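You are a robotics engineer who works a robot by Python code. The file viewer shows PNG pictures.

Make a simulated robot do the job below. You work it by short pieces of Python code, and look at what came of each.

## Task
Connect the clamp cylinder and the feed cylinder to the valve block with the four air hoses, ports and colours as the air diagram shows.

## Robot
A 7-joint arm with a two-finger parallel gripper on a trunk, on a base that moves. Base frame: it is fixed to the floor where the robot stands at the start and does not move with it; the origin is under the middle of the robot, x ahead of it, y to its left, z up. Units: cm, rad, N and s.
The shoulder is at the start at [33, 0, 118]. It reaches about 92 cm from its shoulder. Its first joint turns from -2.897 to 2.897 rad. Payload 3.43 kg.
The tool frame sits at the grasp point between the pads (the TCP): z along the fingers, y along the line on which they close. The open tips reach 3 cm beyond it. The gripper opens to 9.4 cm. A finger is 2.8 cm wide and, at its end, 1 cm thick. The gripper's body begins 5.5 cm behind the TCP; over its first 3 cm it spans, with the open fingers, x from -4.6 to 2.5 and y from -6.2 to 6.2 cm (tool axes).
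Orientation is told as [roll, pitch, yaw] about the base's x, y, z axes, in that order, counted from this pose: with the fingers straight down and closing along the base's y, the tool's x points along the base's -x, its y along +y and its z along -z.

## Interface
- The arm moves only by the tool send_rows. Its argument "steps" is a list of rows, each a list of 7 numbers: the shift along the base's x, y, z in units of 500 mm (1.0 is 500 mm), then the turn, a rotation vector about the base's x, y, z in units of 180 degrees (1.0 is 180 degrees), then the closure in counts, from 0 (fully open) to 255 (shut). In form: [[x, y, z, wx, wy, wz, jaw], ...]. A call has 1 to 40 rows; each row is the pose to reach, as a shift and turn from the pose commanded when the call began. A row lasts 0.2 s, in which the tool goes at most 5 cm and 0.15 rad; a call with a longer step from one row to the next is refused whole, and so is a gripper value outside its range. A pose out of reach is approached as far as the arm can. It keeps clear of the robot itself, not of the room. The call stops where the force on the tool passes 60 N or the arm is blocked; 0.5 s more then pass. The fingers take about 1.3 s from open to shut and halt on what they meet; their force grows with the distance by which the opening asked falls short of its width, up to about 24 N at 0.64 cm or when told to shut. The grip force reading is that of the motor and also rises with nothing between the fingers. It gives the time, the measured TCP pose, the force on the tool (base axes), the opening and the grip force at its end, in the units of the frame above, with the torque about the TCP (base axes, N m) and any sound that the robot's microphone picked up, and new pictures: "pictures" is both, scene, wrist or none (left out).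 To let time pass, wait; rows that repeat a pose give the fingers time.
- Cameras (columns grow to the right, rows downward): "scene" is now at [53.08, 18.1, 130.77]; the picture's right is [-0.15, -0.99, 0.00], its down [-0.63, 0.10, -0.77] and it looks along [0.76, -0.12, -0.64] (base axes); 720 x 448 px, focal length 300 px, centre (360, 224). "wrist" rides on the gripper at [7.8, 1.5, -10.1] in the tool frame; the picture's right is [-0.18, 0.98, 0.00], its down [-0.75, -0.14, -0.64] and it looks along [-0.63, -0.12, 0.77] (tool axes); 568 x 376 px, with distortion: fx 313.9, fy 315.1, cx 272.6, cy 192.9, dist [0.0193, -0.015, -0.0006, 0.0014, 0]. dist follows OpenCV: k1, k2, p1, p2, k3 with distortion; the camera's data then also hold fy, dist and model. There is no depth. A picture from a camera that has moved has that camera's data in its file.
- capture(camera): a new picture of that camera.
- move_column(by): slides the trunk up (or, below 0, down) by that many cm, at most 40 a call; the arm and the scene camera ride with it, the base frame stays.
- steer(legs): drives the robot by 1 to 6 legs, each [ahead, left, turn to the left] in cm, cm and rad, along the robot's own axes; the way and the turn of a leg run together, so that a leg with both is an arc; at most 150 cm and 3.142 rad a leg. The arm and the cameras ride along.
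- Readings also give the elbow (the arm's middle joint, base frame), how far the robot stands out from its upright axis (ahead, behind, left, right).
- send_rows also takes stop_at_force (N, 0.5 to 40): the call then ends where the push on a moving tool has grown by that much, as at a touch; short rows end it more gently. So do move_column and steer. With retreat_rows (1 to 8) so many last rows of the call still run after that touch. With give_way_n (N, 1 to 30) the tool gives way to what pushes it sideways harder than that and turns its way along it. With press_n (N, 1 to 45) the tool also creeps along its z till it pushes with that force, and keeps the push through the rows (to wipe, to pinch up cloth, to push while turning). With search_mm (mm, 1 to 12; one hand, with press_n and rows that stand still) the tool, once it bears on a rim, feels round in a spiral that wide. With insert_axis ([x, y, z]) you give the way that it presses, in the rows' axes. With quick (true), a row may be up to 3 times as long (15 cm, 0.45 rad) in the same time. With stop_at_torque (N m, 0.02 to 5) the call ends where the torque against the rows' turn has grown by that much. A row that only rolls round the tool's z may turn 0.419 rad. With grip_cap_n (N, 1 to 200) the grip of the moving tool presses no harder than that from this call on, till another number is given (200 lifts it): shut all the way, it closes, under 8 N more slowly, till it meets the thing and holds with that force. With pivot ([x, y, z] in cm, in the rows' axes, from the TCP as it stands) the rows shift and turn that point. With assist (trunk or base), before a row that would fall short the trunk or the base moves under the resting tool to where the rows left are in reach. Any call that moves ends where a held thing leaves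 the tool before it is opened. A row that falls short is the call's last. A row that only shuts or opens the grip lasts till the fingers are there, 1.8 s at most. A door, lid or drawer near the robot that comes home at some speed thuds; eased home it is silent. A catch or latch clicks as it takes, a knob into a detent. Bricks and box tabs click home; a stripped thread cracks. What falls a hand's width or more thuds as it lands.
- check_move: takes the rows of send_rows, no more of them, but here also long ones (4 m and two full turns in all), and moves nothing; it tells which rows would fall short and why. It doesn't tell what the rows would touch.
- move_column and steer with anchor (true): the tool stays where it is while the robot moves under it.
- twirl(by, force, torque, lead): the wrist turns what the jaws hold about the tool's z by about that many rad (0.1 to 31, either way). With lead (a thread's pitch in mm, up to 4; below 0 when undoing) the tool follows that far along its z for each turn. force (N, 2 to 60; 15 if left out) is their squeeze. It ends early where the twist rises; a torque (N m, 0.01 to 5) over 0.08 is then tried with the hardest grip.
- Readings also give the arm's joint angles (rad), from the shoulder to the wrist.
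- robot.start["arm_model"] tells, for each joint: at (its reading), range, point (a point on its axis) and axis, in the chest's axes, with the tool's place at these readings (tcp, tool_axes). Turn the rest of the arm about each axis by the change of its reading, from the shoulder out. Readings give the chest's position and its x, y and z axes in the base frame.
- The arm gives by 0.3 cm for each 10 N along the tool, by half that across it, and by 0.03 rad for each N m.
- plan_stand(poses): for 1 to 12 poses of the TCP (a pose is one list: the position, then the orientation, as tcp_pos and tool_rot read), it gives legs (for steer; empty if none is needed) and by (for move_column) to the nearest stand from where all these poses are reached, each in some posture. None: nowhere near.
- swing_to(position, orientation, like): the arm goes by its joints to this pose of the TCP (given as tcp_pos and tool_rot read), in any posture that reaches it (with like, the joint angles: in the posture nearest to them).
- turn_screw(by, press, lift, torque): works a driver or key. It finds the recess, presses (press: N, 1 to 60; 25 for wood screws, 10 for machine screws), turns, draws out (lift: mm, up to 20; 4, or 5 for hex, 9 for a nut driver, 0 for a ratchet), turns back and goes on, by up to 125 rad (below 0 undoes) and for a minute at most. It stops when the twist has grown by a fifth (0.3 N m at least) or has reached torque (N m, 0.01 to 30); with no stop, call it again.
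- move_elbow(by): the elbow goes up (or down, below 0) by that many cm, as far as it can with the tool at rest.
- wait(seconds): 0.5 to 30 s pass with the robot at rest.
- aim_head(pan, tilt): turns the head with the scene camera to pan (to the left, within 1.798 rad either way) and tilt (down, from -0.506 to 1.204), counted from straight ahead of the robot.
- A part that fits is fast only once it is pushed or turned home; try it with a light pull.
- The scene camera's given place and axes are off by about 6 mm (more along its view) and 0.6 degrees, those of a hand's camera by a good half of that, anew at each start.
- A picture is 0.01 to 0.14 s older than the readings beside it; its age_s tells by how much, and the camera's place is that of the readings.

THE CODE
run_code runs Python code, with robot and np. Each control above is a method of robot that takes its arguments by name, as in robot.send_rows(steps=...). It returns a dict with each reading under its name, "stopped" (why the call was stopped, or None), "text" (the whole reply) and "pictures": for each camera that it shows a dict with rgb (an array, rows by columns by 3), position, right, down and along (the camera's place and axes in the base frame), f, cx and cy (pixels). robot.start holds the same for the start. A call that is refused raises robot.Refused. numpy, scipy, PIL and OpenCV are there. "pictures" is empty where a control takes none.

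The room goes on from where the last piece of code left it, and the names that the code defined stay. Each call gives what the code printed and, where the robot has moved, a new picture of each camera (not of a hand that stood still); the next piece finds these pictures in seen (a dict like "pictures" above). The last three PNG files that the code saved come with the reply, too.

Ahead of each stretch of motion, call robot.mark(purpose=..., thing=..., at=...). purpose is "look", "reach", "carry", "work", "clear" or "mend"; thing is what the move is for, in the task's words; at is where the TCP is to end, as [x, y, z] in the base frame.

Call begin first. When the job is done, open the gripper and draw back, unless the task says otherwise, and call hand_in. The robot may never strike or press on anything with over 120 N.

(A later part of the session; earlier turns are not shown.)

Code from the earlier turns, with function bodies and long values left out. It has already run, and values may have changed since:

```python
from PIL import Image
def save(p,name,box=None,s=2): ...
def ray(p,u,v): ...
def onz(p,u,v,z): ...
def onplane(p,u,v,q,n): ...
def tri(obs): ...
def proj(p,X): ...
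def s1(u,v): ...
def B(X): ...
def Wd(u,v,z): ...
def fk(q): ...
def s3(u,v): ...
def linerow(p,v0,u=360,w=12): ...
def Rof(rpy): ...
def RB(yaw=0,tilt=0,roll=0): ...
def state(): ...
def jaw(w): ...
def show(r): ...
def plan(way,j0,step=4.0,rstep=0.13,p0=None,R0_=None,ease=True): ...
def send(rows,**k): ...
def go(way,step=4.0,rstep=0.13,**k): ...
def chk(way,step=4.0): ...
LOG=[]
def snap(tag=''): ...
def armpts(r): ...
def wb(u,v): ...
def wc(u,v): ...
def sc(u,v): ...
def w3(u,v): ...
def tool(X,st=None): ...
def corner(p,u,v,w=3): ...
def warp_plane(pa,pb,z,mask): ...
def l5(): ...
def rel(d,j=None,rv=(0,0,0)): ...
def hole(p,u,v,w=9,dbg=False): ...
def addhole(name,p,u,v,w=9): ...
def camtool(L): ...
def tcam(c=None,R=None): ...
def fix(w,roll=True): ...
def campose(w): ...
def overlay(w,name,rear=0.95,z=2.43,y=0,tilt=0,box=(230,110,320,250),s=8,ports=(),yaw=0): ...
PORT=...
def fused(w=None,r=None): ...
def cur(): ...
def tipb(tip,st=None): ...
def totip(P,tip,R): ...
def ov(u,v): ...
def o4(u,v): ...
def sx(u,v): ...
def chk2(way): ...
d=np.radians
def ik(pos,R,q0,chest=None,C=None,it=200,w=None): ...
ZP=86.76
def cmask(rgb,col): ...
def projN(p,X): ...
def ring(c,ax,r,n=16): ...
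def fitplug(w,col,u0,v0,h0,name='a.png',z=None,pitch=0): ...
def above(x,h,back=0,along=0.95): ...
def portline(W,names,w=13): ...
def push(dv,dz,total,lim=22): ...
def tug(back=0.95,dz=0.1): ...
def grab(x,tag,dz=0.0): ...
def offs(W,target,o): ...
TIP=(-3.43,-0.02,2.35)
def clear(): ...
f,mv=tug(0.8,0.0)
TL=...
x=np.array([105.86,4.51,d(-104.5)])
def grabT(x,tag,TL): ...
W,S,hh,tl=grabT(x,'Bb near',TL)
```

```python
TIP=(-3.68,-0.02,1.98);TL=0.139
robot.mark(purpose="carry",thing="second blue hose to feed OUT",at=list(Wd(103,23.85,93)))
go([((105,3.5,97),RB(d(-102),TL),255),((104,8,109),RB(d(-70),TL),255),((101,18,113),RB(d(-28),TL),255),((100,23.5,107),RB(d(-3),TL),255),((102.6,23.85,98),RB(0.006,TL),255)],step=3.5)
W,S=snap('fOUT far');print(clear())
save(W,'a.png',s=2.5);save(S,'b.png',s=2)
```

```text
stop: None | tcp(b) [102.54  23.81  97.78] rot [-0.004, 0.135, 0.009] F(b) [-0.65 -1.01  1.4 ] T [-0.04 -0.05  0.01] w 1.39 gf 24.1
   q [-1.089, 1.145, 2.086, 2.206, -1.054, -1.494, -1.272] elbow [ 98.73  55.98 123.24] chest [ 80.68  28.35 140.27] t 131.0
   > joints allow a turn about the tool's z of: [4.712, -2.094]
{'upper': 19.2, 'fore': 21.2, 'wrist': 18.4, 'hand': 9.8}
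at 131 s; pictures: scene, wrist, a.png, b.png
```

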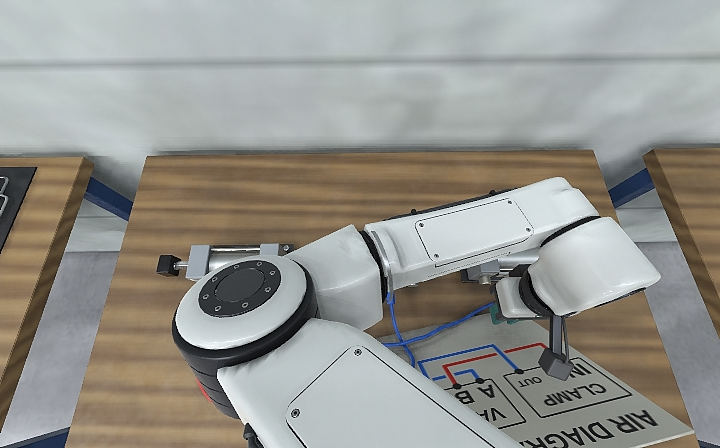

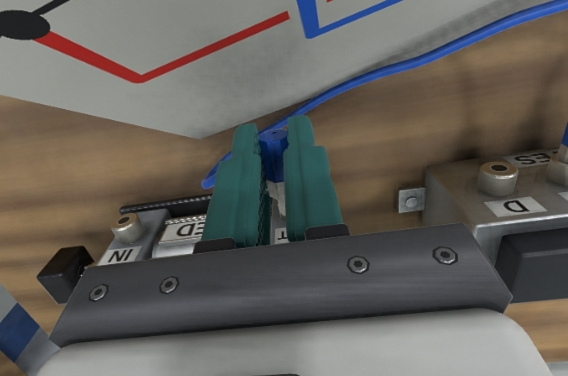

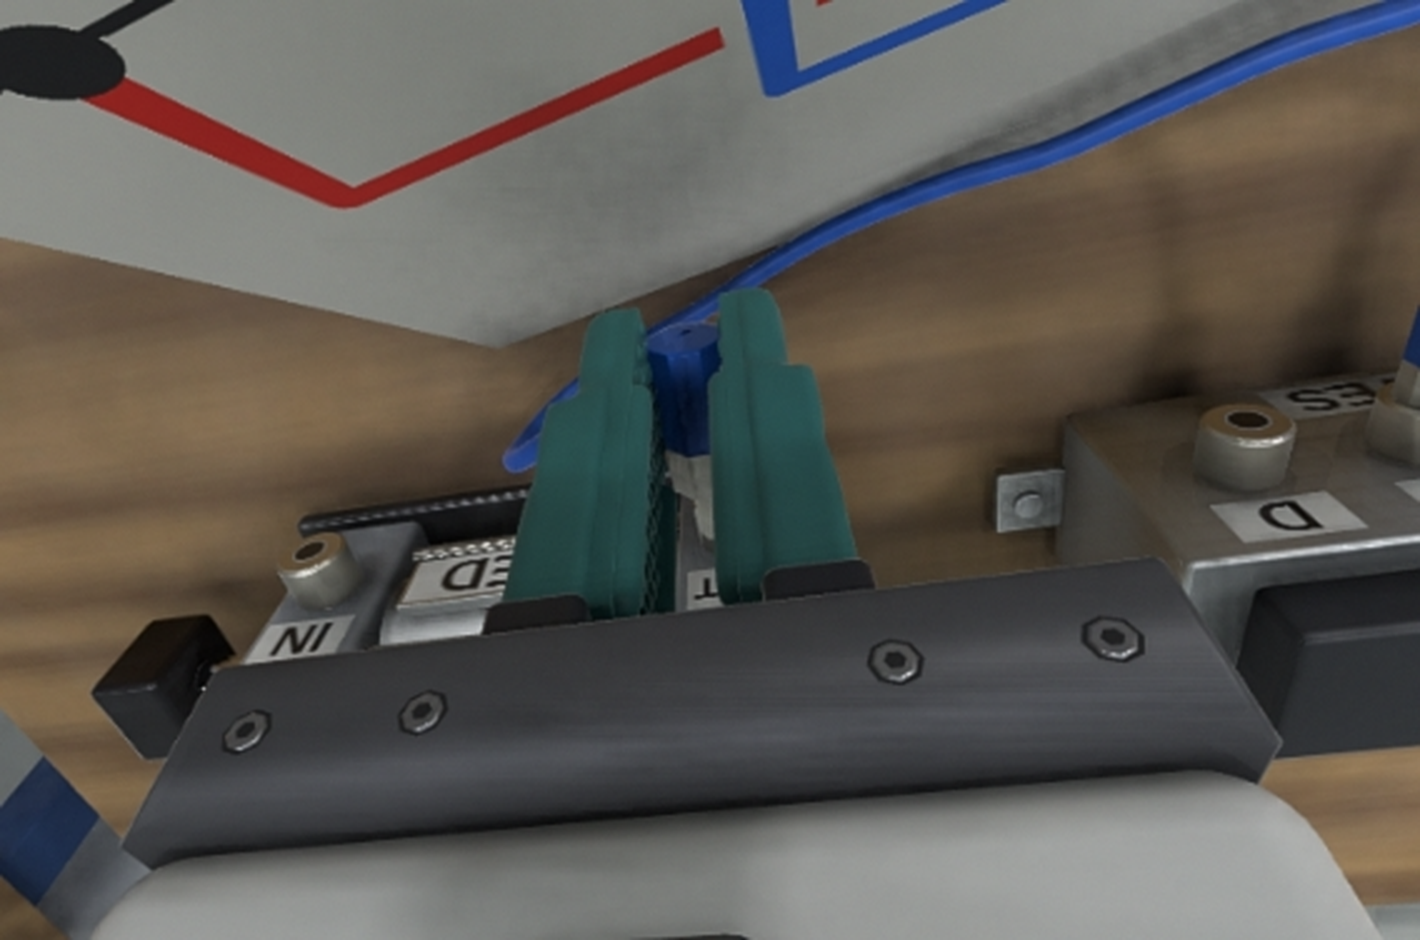

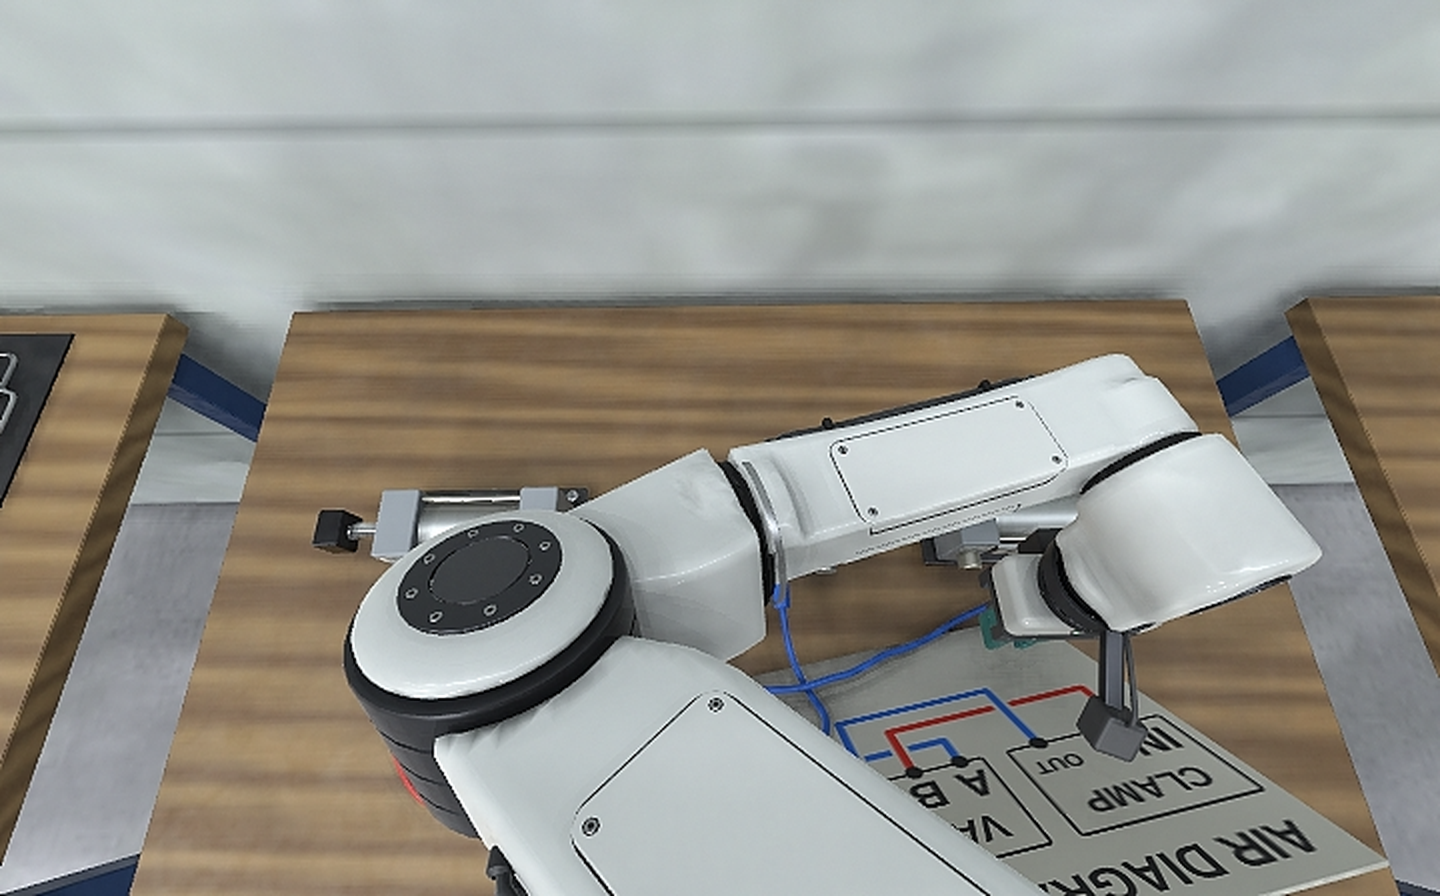

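```python
def bright(p,name,box,s,g=0.6):
    im=np.clip(255*(p['rgb'][box[1]:box[3],box[0]:box[2]]/255.)**g,0,255).astype(np.uint8);save(im,name,s=s)
bright(W,'a.png',(185,95,335,225),8)
bright(S,'b.png',(440,260,580,360),9)
for z in(86.3,88,90,92): print(z,B(onz(fix(W),205,185,z)),B(onz(fix(W),300,110,z)))
```

```text
86.3 [108.4   16.26  86.3 ] [103.24  25.19  86.3 ]
88 [107.48  16.9   88.  ] [102.69  25.18  88.  ]
90 [106.39  17.66  90.  ] [102.05  25.16  90.  ]
92 [105.3   18.42  92.  ] [101.4   25.15  92.  ]
at 131 s; pictures: a.png, b.png
```

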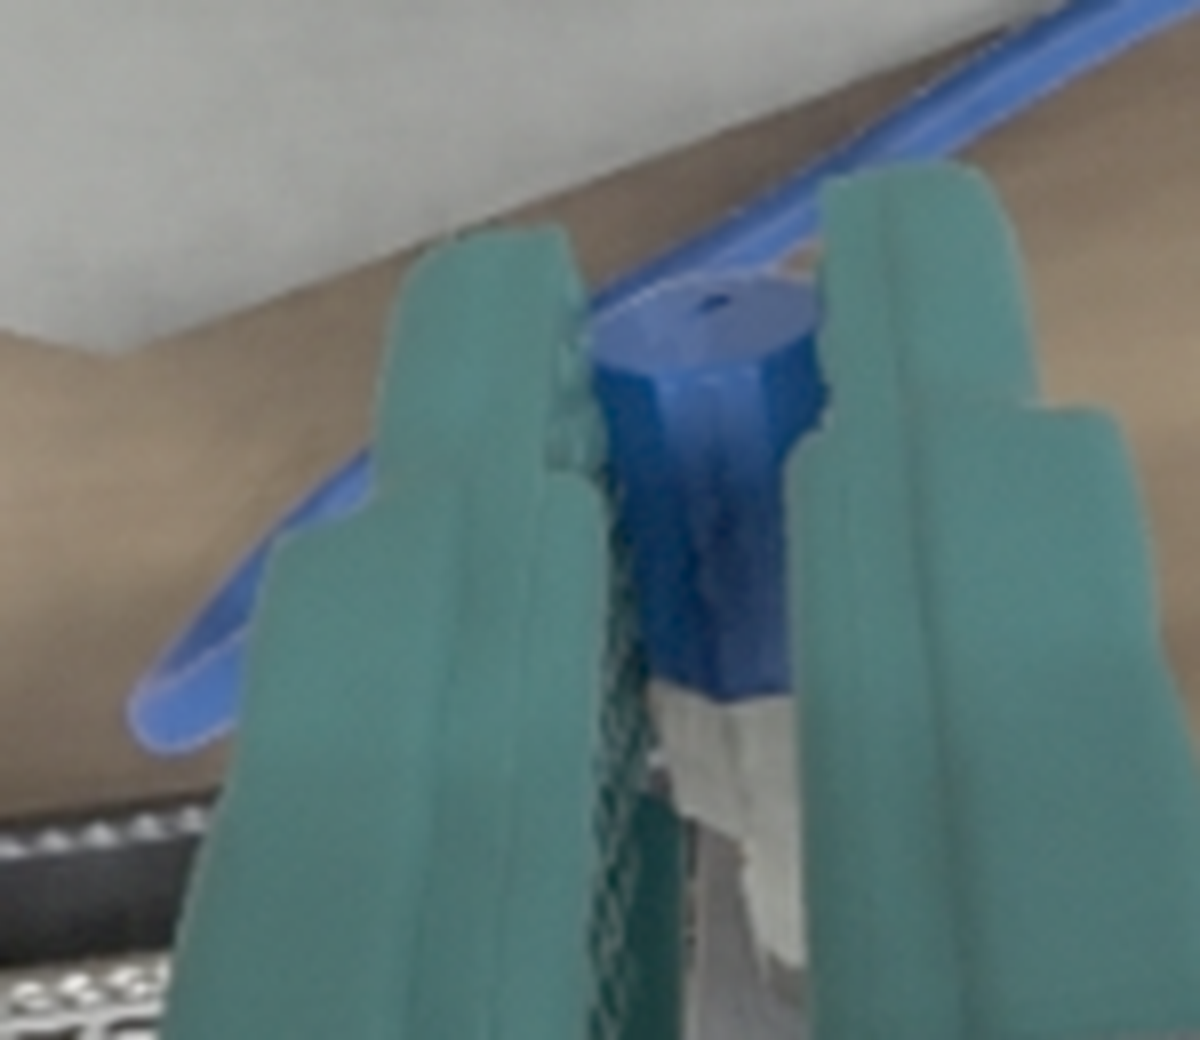

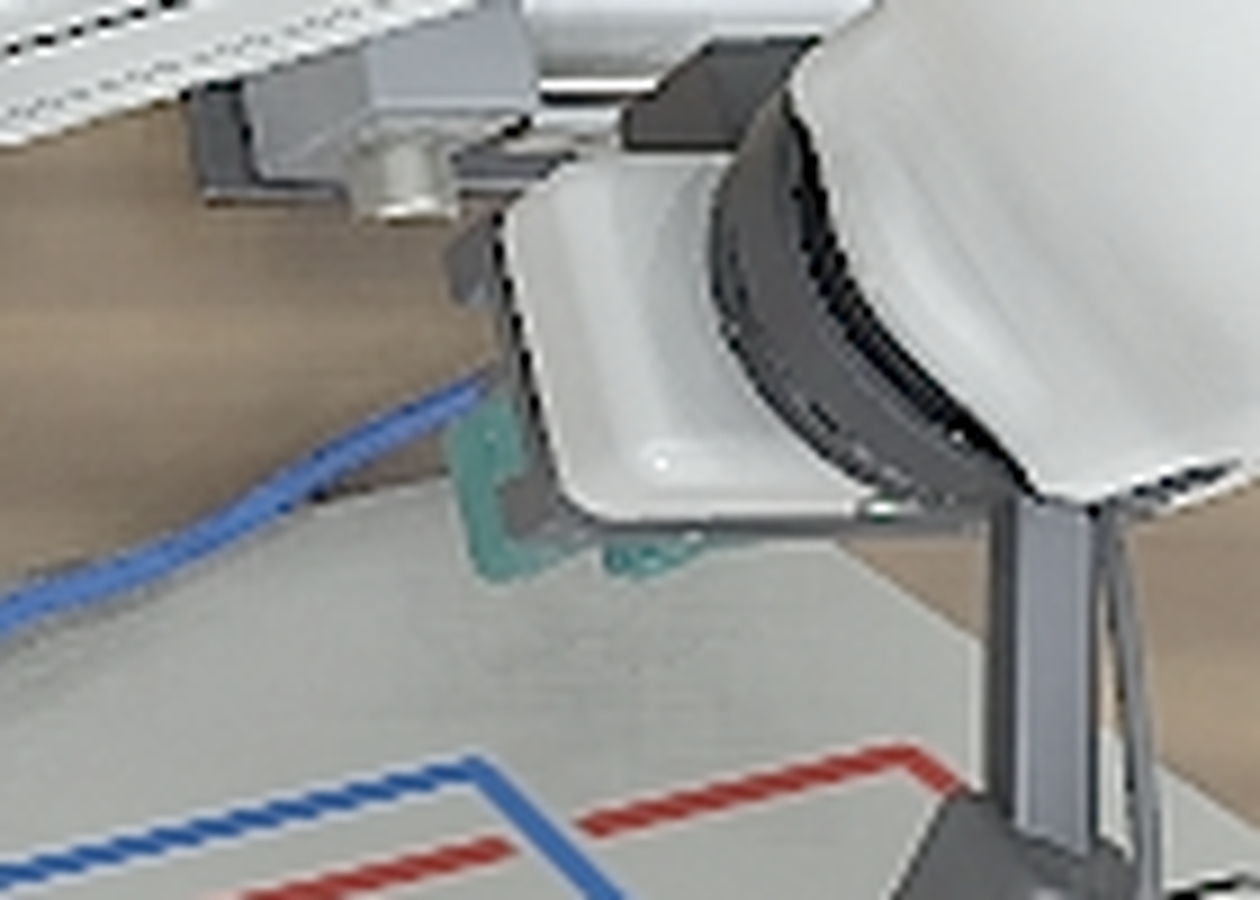

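```python
robot.mark(purpose="mend",thing="second blue hose, fold behind the plug",at=list(Wd(105,16,113)))
way=[((103.5,22,106),RB(d(-15),TL+0.05),255),((105,15,114),RB(d(-45),TL+0.5),255)]
chk(way)
go(way,step=3.5)
W,S=snap('fOUT mend1');print(clear())
save(W,'a.png',s=2.5);save(S,'b.png',s=2)
```

```text
9 rows: every row is in reach
stop: None | tcp(b) [104.93  15.01 114.02] rot [-0.007, 0.638, -0.788] F(b) [-0.07 -0.21  0.  ] T [-0.01 -0.04 -0.01] w 1.39 gf 23.8
   q [-0.384, 1.52, 1.89, 1.937, -1.859, -1.747, -0.78] elbow [116.15  38.4  137.52] chest [ 80.62  28.21 140.46] t 133.3
   > joints allow a turn about the tool's z of: [3.84, -2.443]
{'upper': 27.0, 'fore': 34.6, 'wrist': 31.5, 'hand': 19.6}
at 133 s; pictures: scene, wrist, a.png, b.png
```

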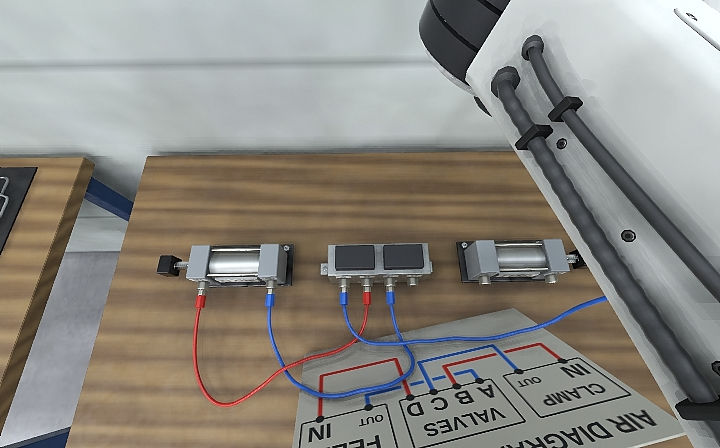

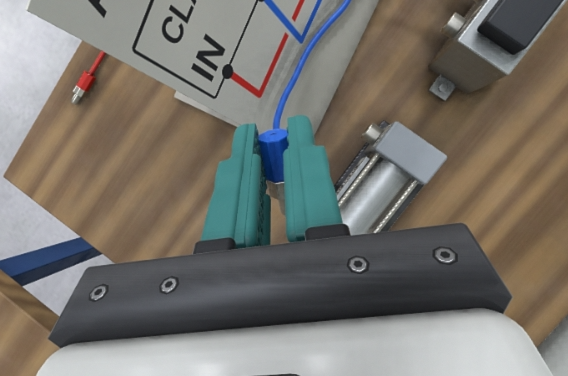

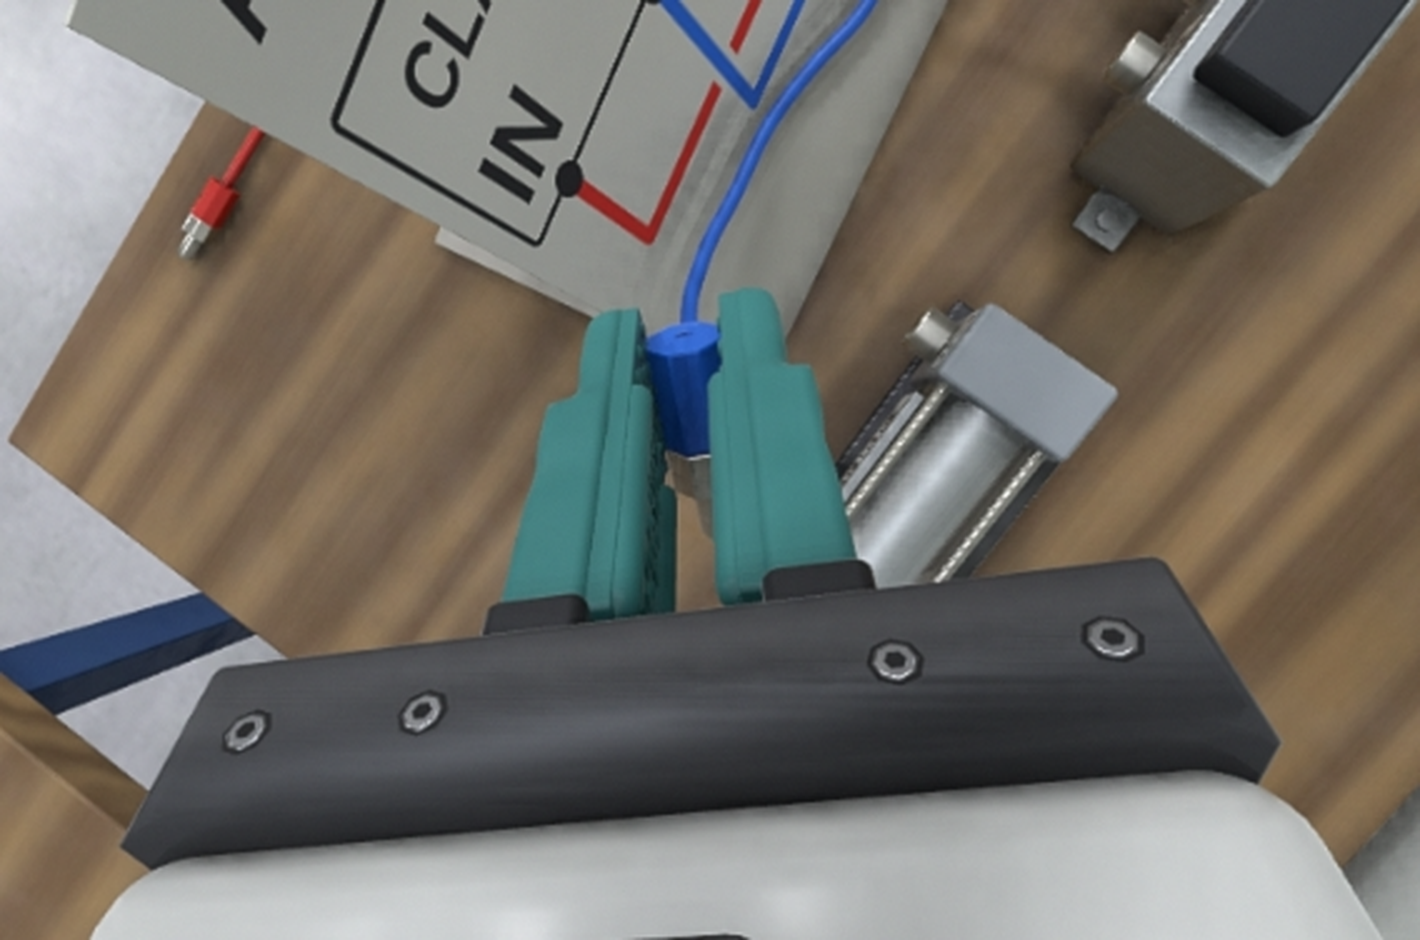

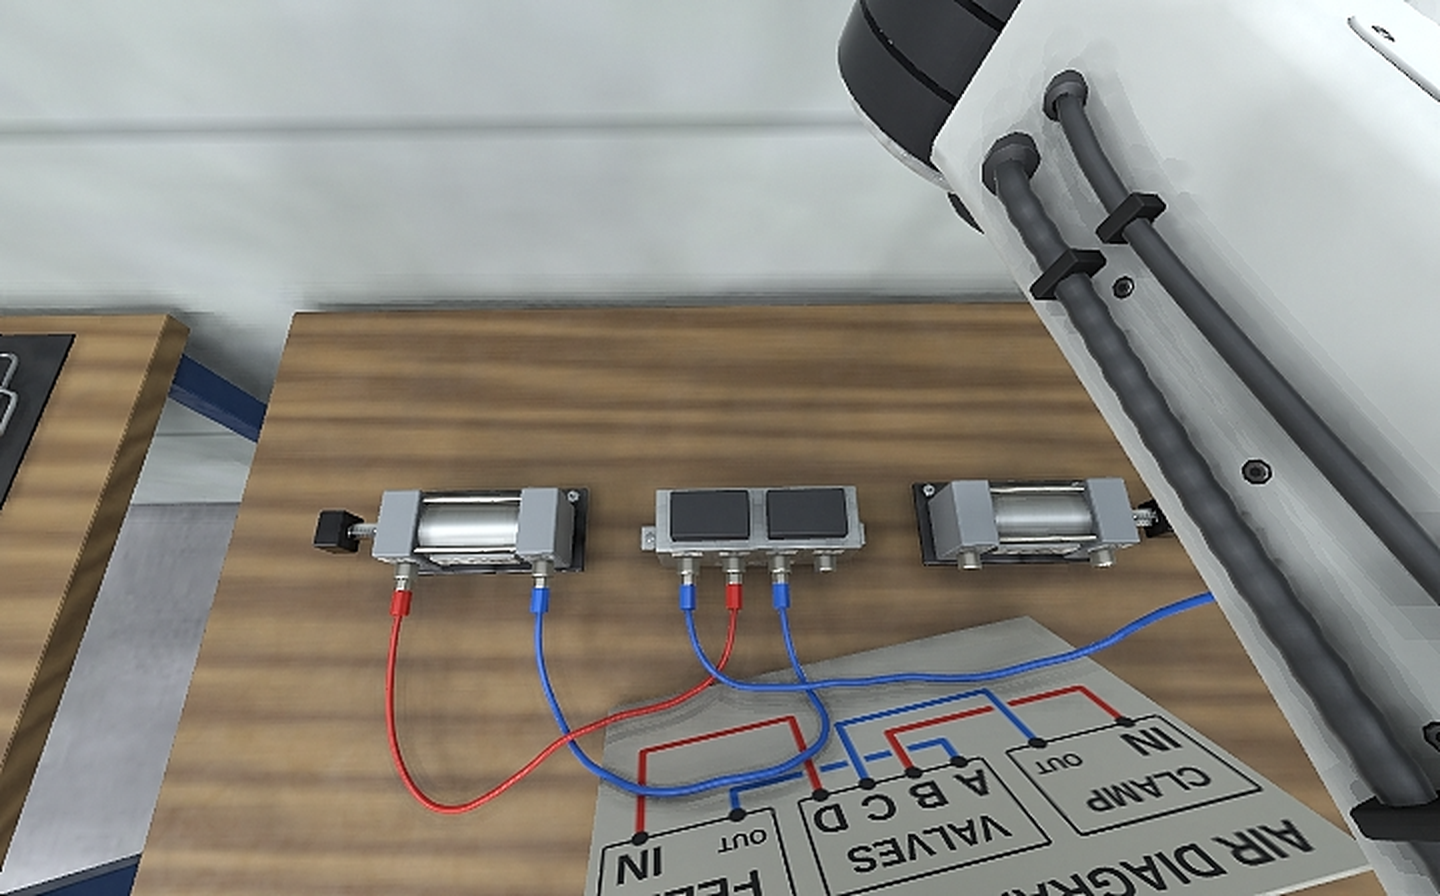

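```python
way=[((104,8,108),RB(d(-72),TL+0.15),255),((103,4,99),RB(d(-88),TL),255)]
go(way,step=3.0)
W,S=snap('fOUT mend2');print(clear())
save(W,'a.png',s=2.5);save(S,'b.png',s=2)
```

```text
stop: None | tcp(b) [102.94   4.03  98.85] rot [0.004, 0.144, -1.541] F(b) [-0.2  -0.03 -0.5 ] T [-0.02  0.03  0.  ] w 1.4 gf 23.6
   q [-0.127, 1.332, 2.005, 1.934, -1.225, -1.401, -0.372] elbow [116.53  29.27 130.21] chest [ 80.72  28.37 140.36] t 135.7
   > joints allow a turn about the tool's z of: [3.491, -2.967]
{'upper': 24.9, 'fore': 24.9, 'wrist': 20.2, 'hand': 14.7}
at 136 s; pictures: scene, wrist, a.png, b.png
```

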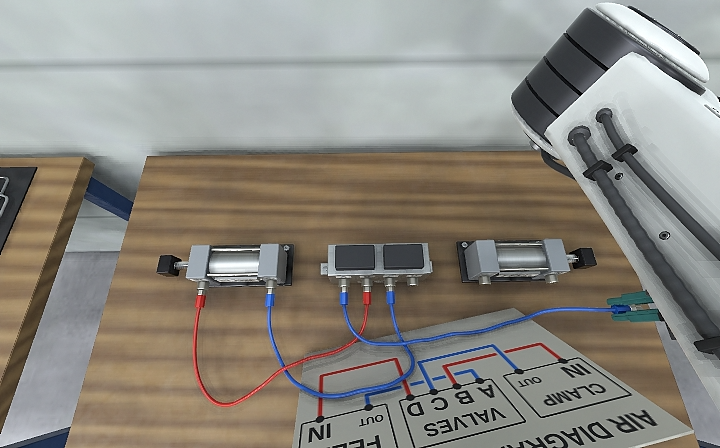

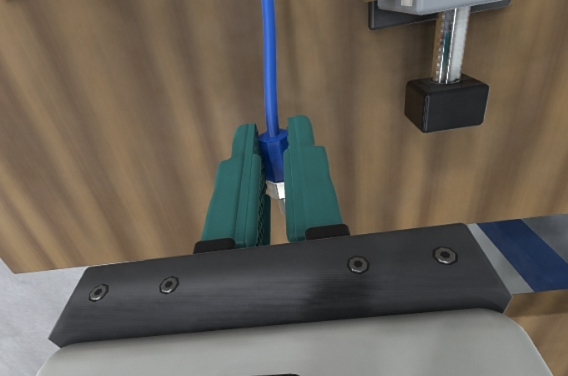

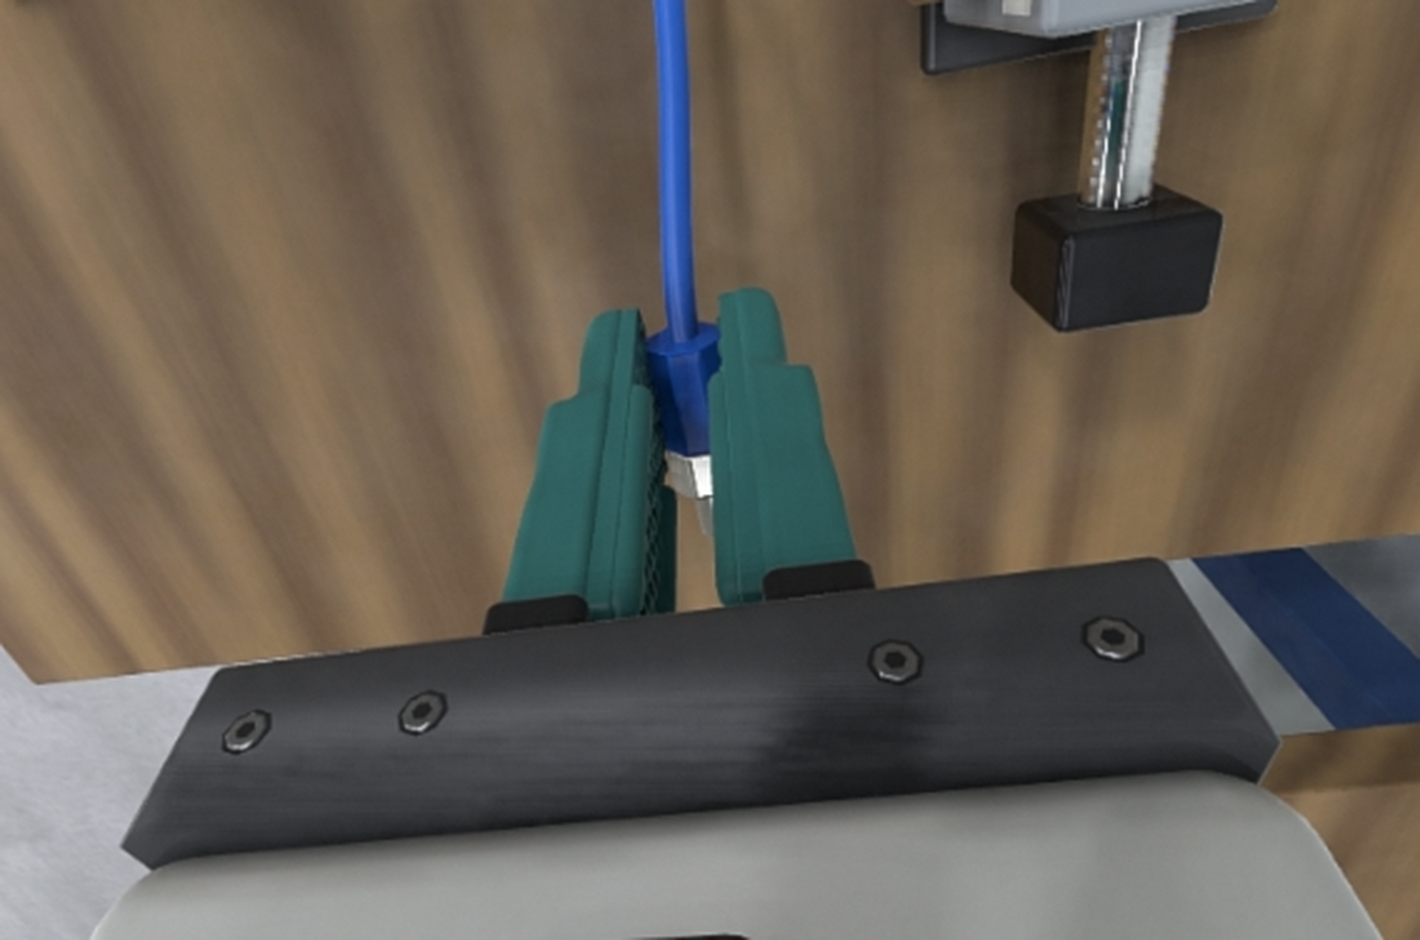

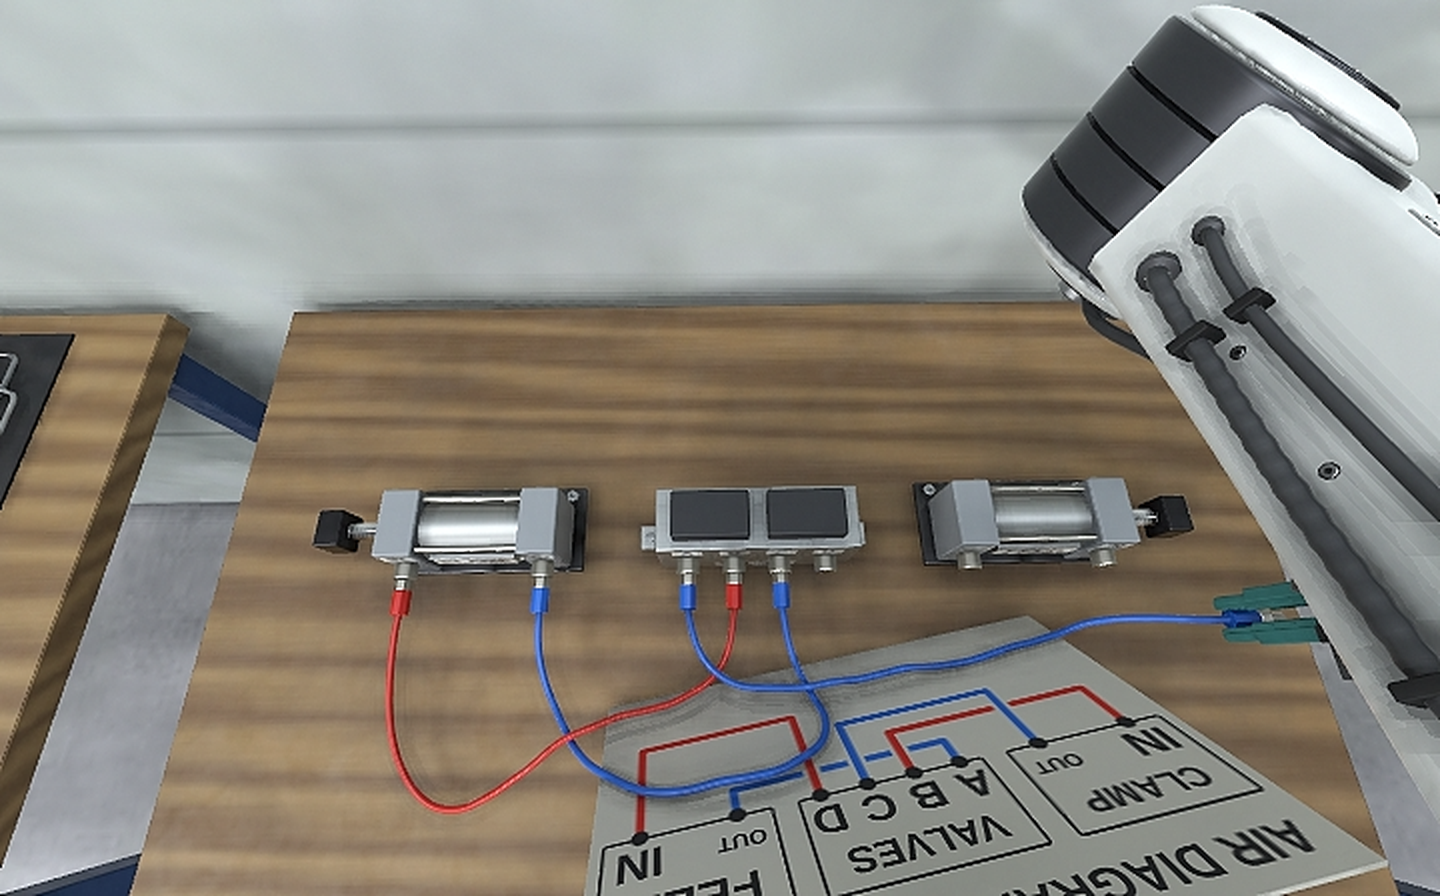

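```python
cam=fix(W);m=cmask(W['rgb'],'b');ms=cmask(S['rgb'],'b')
from scipy.ndimage import distance_transform_edt
print('plug rear',tipb((0.81,0,2.61)))
for v in (125,110,90,60,30,5):
    row=W['rgb'][v,250:295].astype(float);b=np.clip(row[:,2]-row[:,0]+20,0,None);b=np.clip(b/b.max()*1.3,0,1)
    uc=250+(b*np.arange(45)).sum()/b.sum();wd=b.sum();o,dd=ray(cam,uc,v)
    print(v,round(uc,1),'width px',round(wd,1),'by width',B(o+dd*(0.55*314/wd)/(dd@cam['along'])))
print('reference, earlier grips')
for L in LOG:
    if L['tag'] in('Ba far grip','Ba carry1','Ba carry2','cIN far','Bb near grip','Bb far grip','A far'):
        col='r' if L['tag']=='cIN far' else 'b';mm=cmask(L['W']['rgb'],col);print(L['tag'],[int(mm[v,200:300].sum()) for v in (120,100,80,60)])
print('now',[int(m[v,200:300].sum()) for v in (120,100,80,60)])
ims=[L['W']['rgb'] for L in LOG if L['tag'] in('Ba carry1','Ba carry2')]
save(np.hstack(ims),'a.png',s=1.3)
bright(S,'b.png',(520,280,680,340),9,0.8)
```

```text
plug rear [102.99   5.28  96.44]
125 272.9 width px 20.8 by width [103.62   7.99 102.66]
110 270.6 width px 12.4 by width [103.18   6.67  96.91]
90 269.9 width px 12.7 by width [103.27   7.48  96.75]
60 269.4 width px 12.6 by width [103.4    8.55  95.93]
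30 268.8 width px 12.5 by width [103.52   9.64  95.21]
5 267.4 width px 12.5 by width [103.59  10.56  94.62]
reference, earlier grips
Ba far grip [14, 14, 15, 15]
Ba carry1 [22, 14, 14, 15]
Ba carry2 [13, 14, 15, 21]
cIN far [13, 13, 14, 15]
Bb far grip [13, 14, 15, 15]
A far [14, 16, 18, 19]
Bb near grip [15, 16, 15, 16]
now [12, 12, 12, 12]
at 136 s; pictures: a.png, b.png
```

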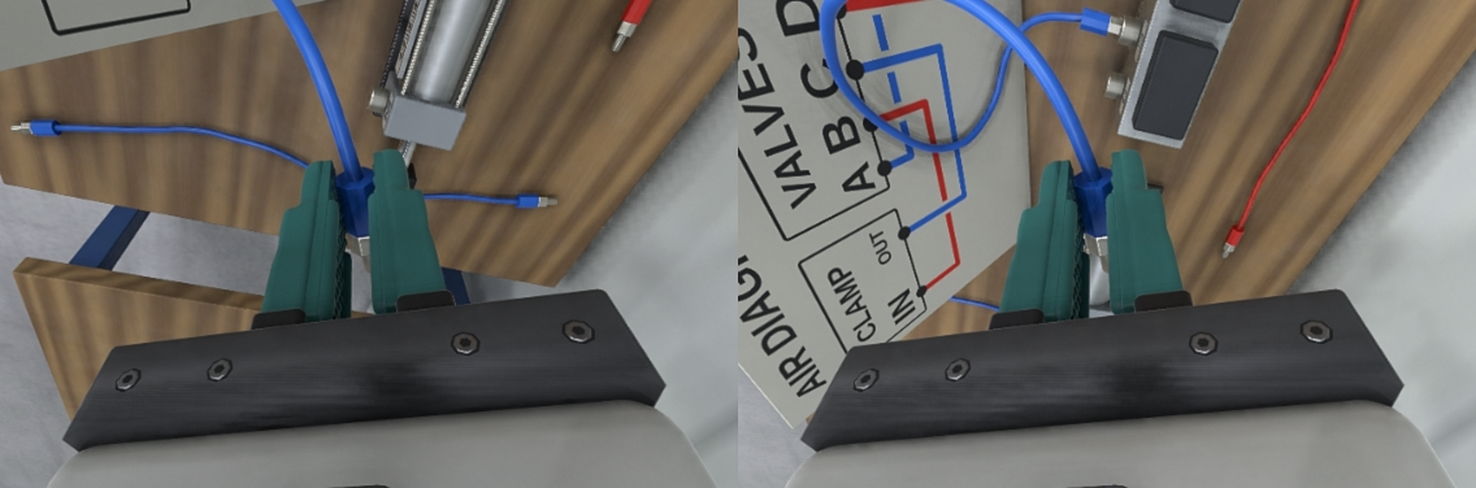

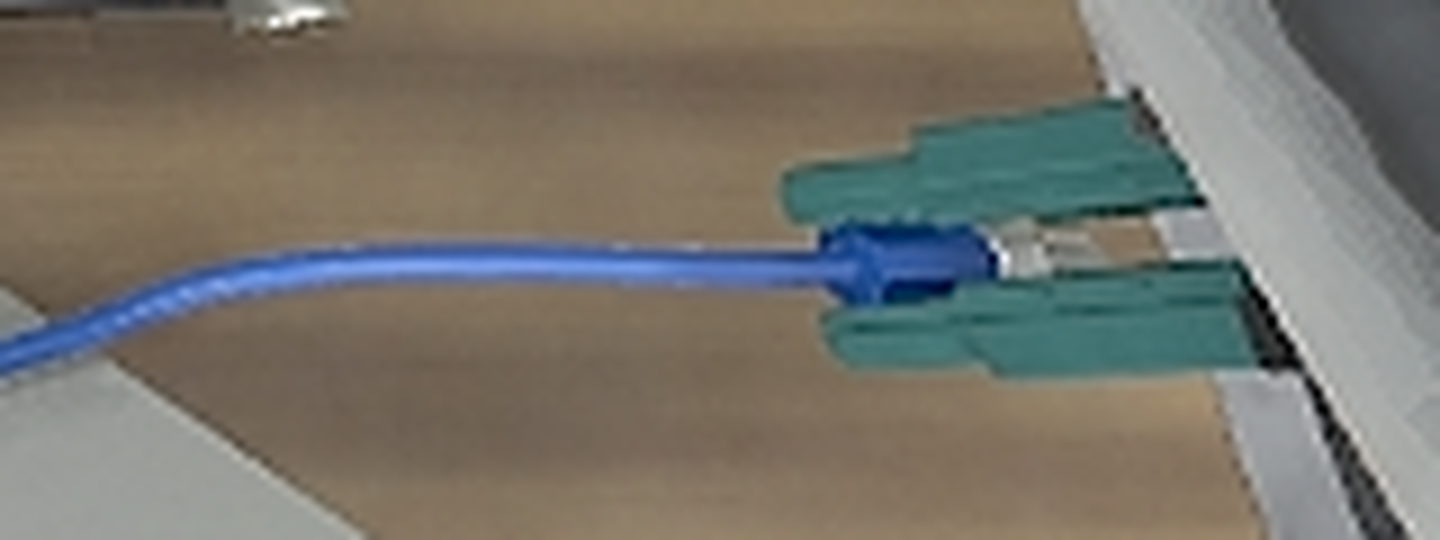

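```python
robot.mark(purpose="carry",thing="second blue hose to feed OUT",at=list(Wd(103,23.85,93)))
way=[((103,4.5,94.5),RB(d(-86),TL),255),((103,12,95.5),RB(d(-72),TL+0.35),255)]
chk(way,2.5)
go(way,step=2.5,rstep=0.1)
W,S=snap('fOUT mend3');print(clear())
save(W,'a.png',s=2.5);save(S,'b.png',box=(320,220,720,420),s=3.5)
```

```text
7 rows: every row is in reach
stop: None | tcp(b) [103.03  11.91  95.64] rot [0.0, 0.492, -1.255] F(b) [ 0.52 -0.73  0.3 ] T [-0.02 -0.01 -0.02] w 1.4 gf 24.8
   q [-0.176, 1.278, 2.126, 1.785, -1.372, -1.555, -0.489] elbow [115.36  31.16 127.64] chest [ 80.64  28.2  140.47] t 137.7
   > joints allow a turn about the tool's z of: [3.491, -2.618]
{'upper': 24.2, 'fore': 23.5, 'wrist': 19.6, 'hand': 9.8}
at 138 s; pictures: scene, wrist, a.png, b.png
```

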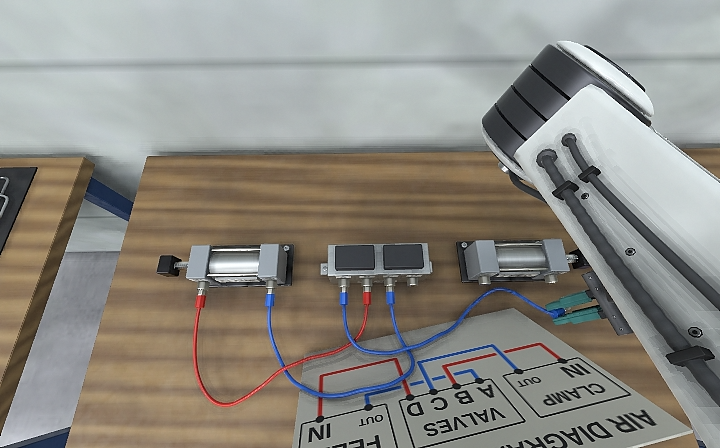

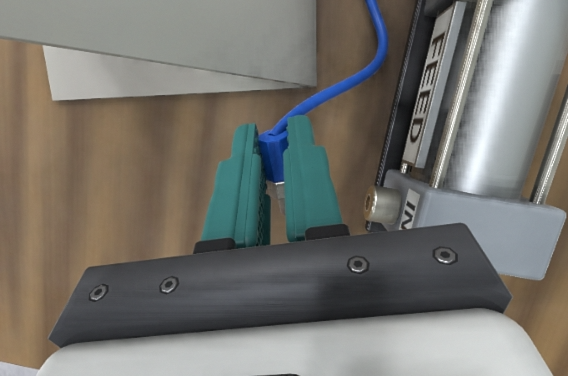

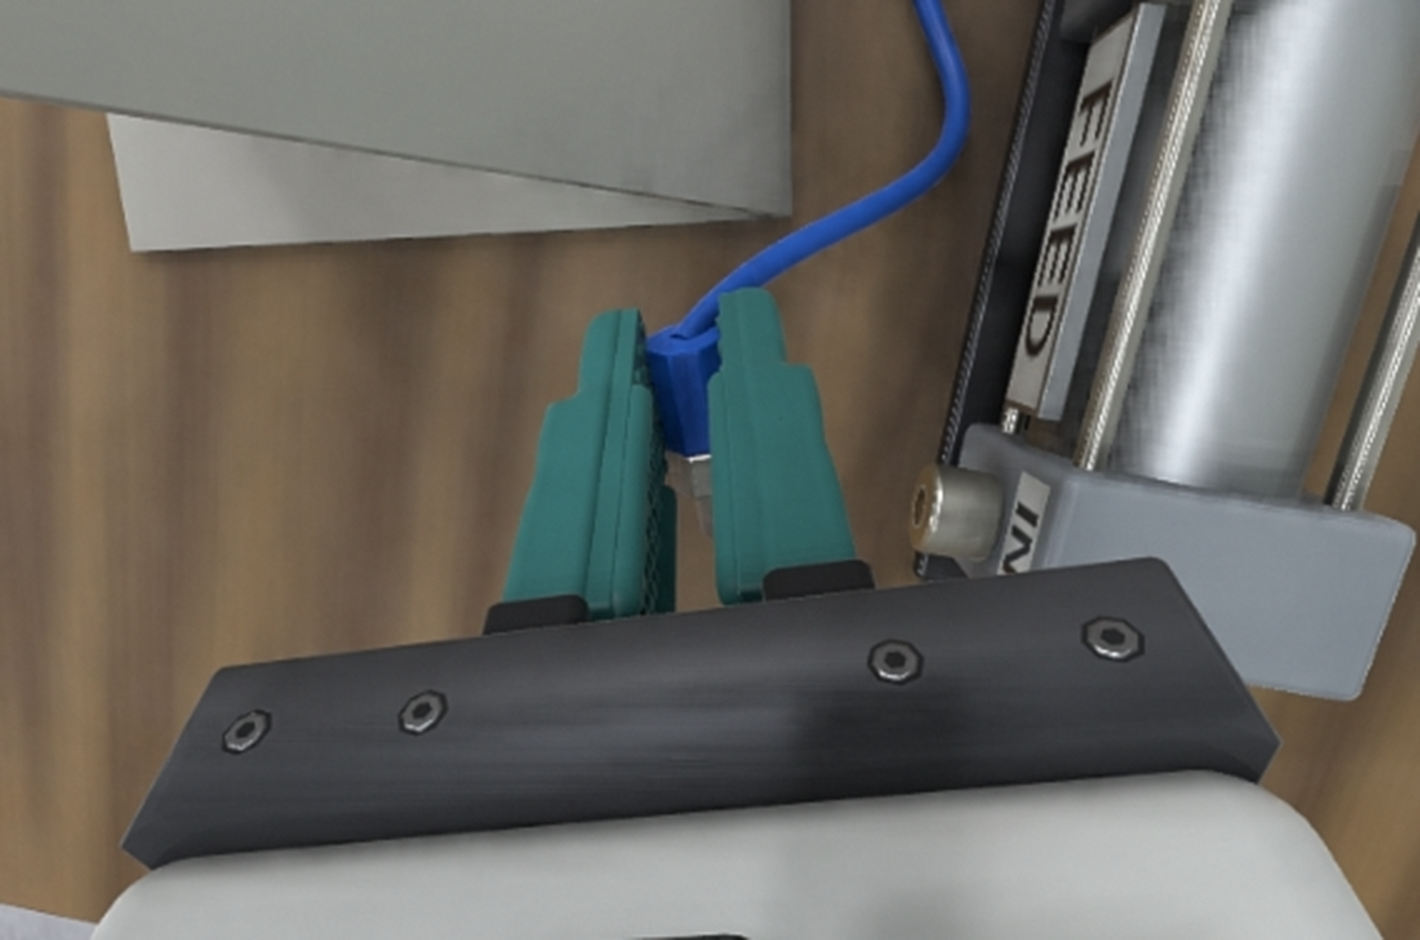

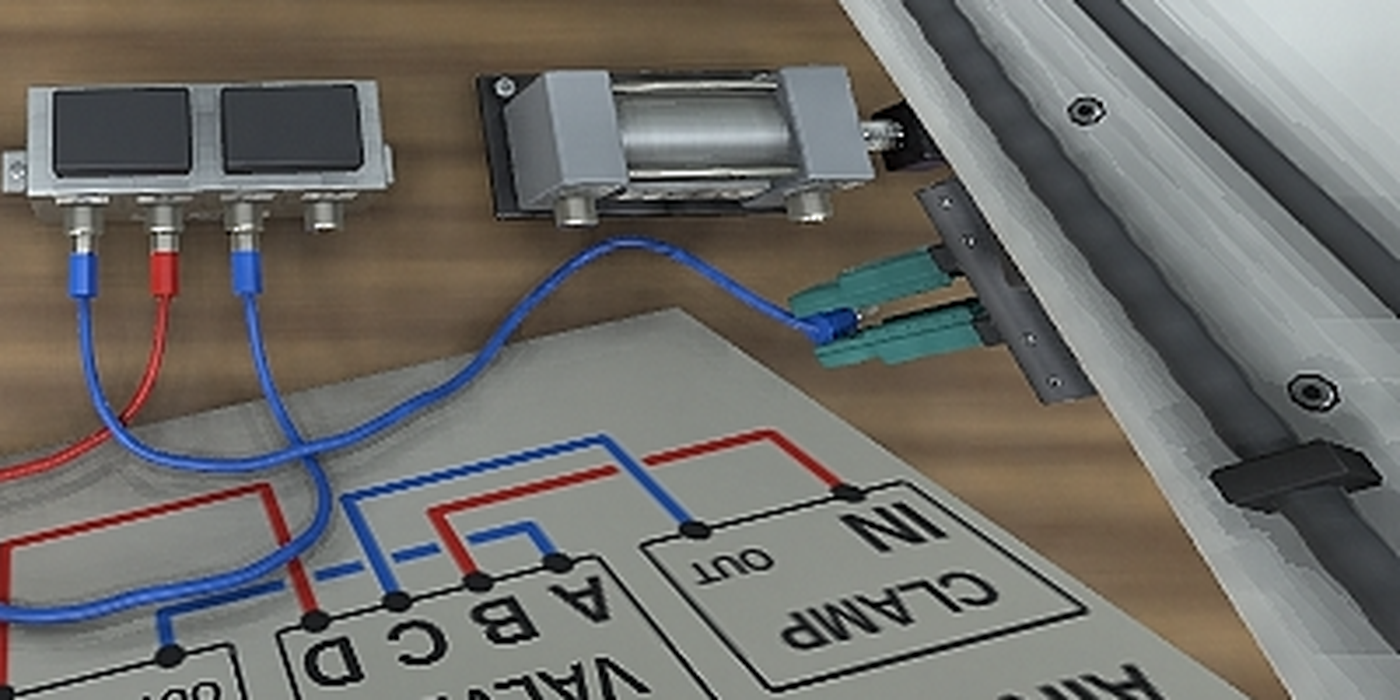

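```python
go([((102.3,19,95.8),RB(d(-45),TL+0.15),255),((102.0,24.5,95.2),RB(d(-10),TL),255),((102.5,23.85,94.6),RB(0.006,TL),255)],step=2.5,rstep=0.12)
W,S=snap('fOUT near');print(clear())
save(W,'a.png',s=2.5);save(S,'b.png',box=(320,220,720,420),s=3.5)
```

```text
stop: None | tcp(b) [102.48  23.87  94.54] rot [-0.002, 0.14, 0.012] F(b) [-0.15  0.28  1.  ] T [-0.02  0.03 -0.01] w 1.4 gf 24.2
   q [-0.969, 1.244, 2.211, 2.124, -1.068, -1.279, -1.346] elbow [102.88  54.71 126.56] chest [ 80.64  28.22 140.42] t 140.6
   > joints allow a turn about the tool's z of: [4.712, -2.269]
{'upper': 22.1, 'fore': 22.1, 'wrist': 17.0, 'hand': 8.3}
at 141 s; pictures: scene, wrist, a.png, b.png
```

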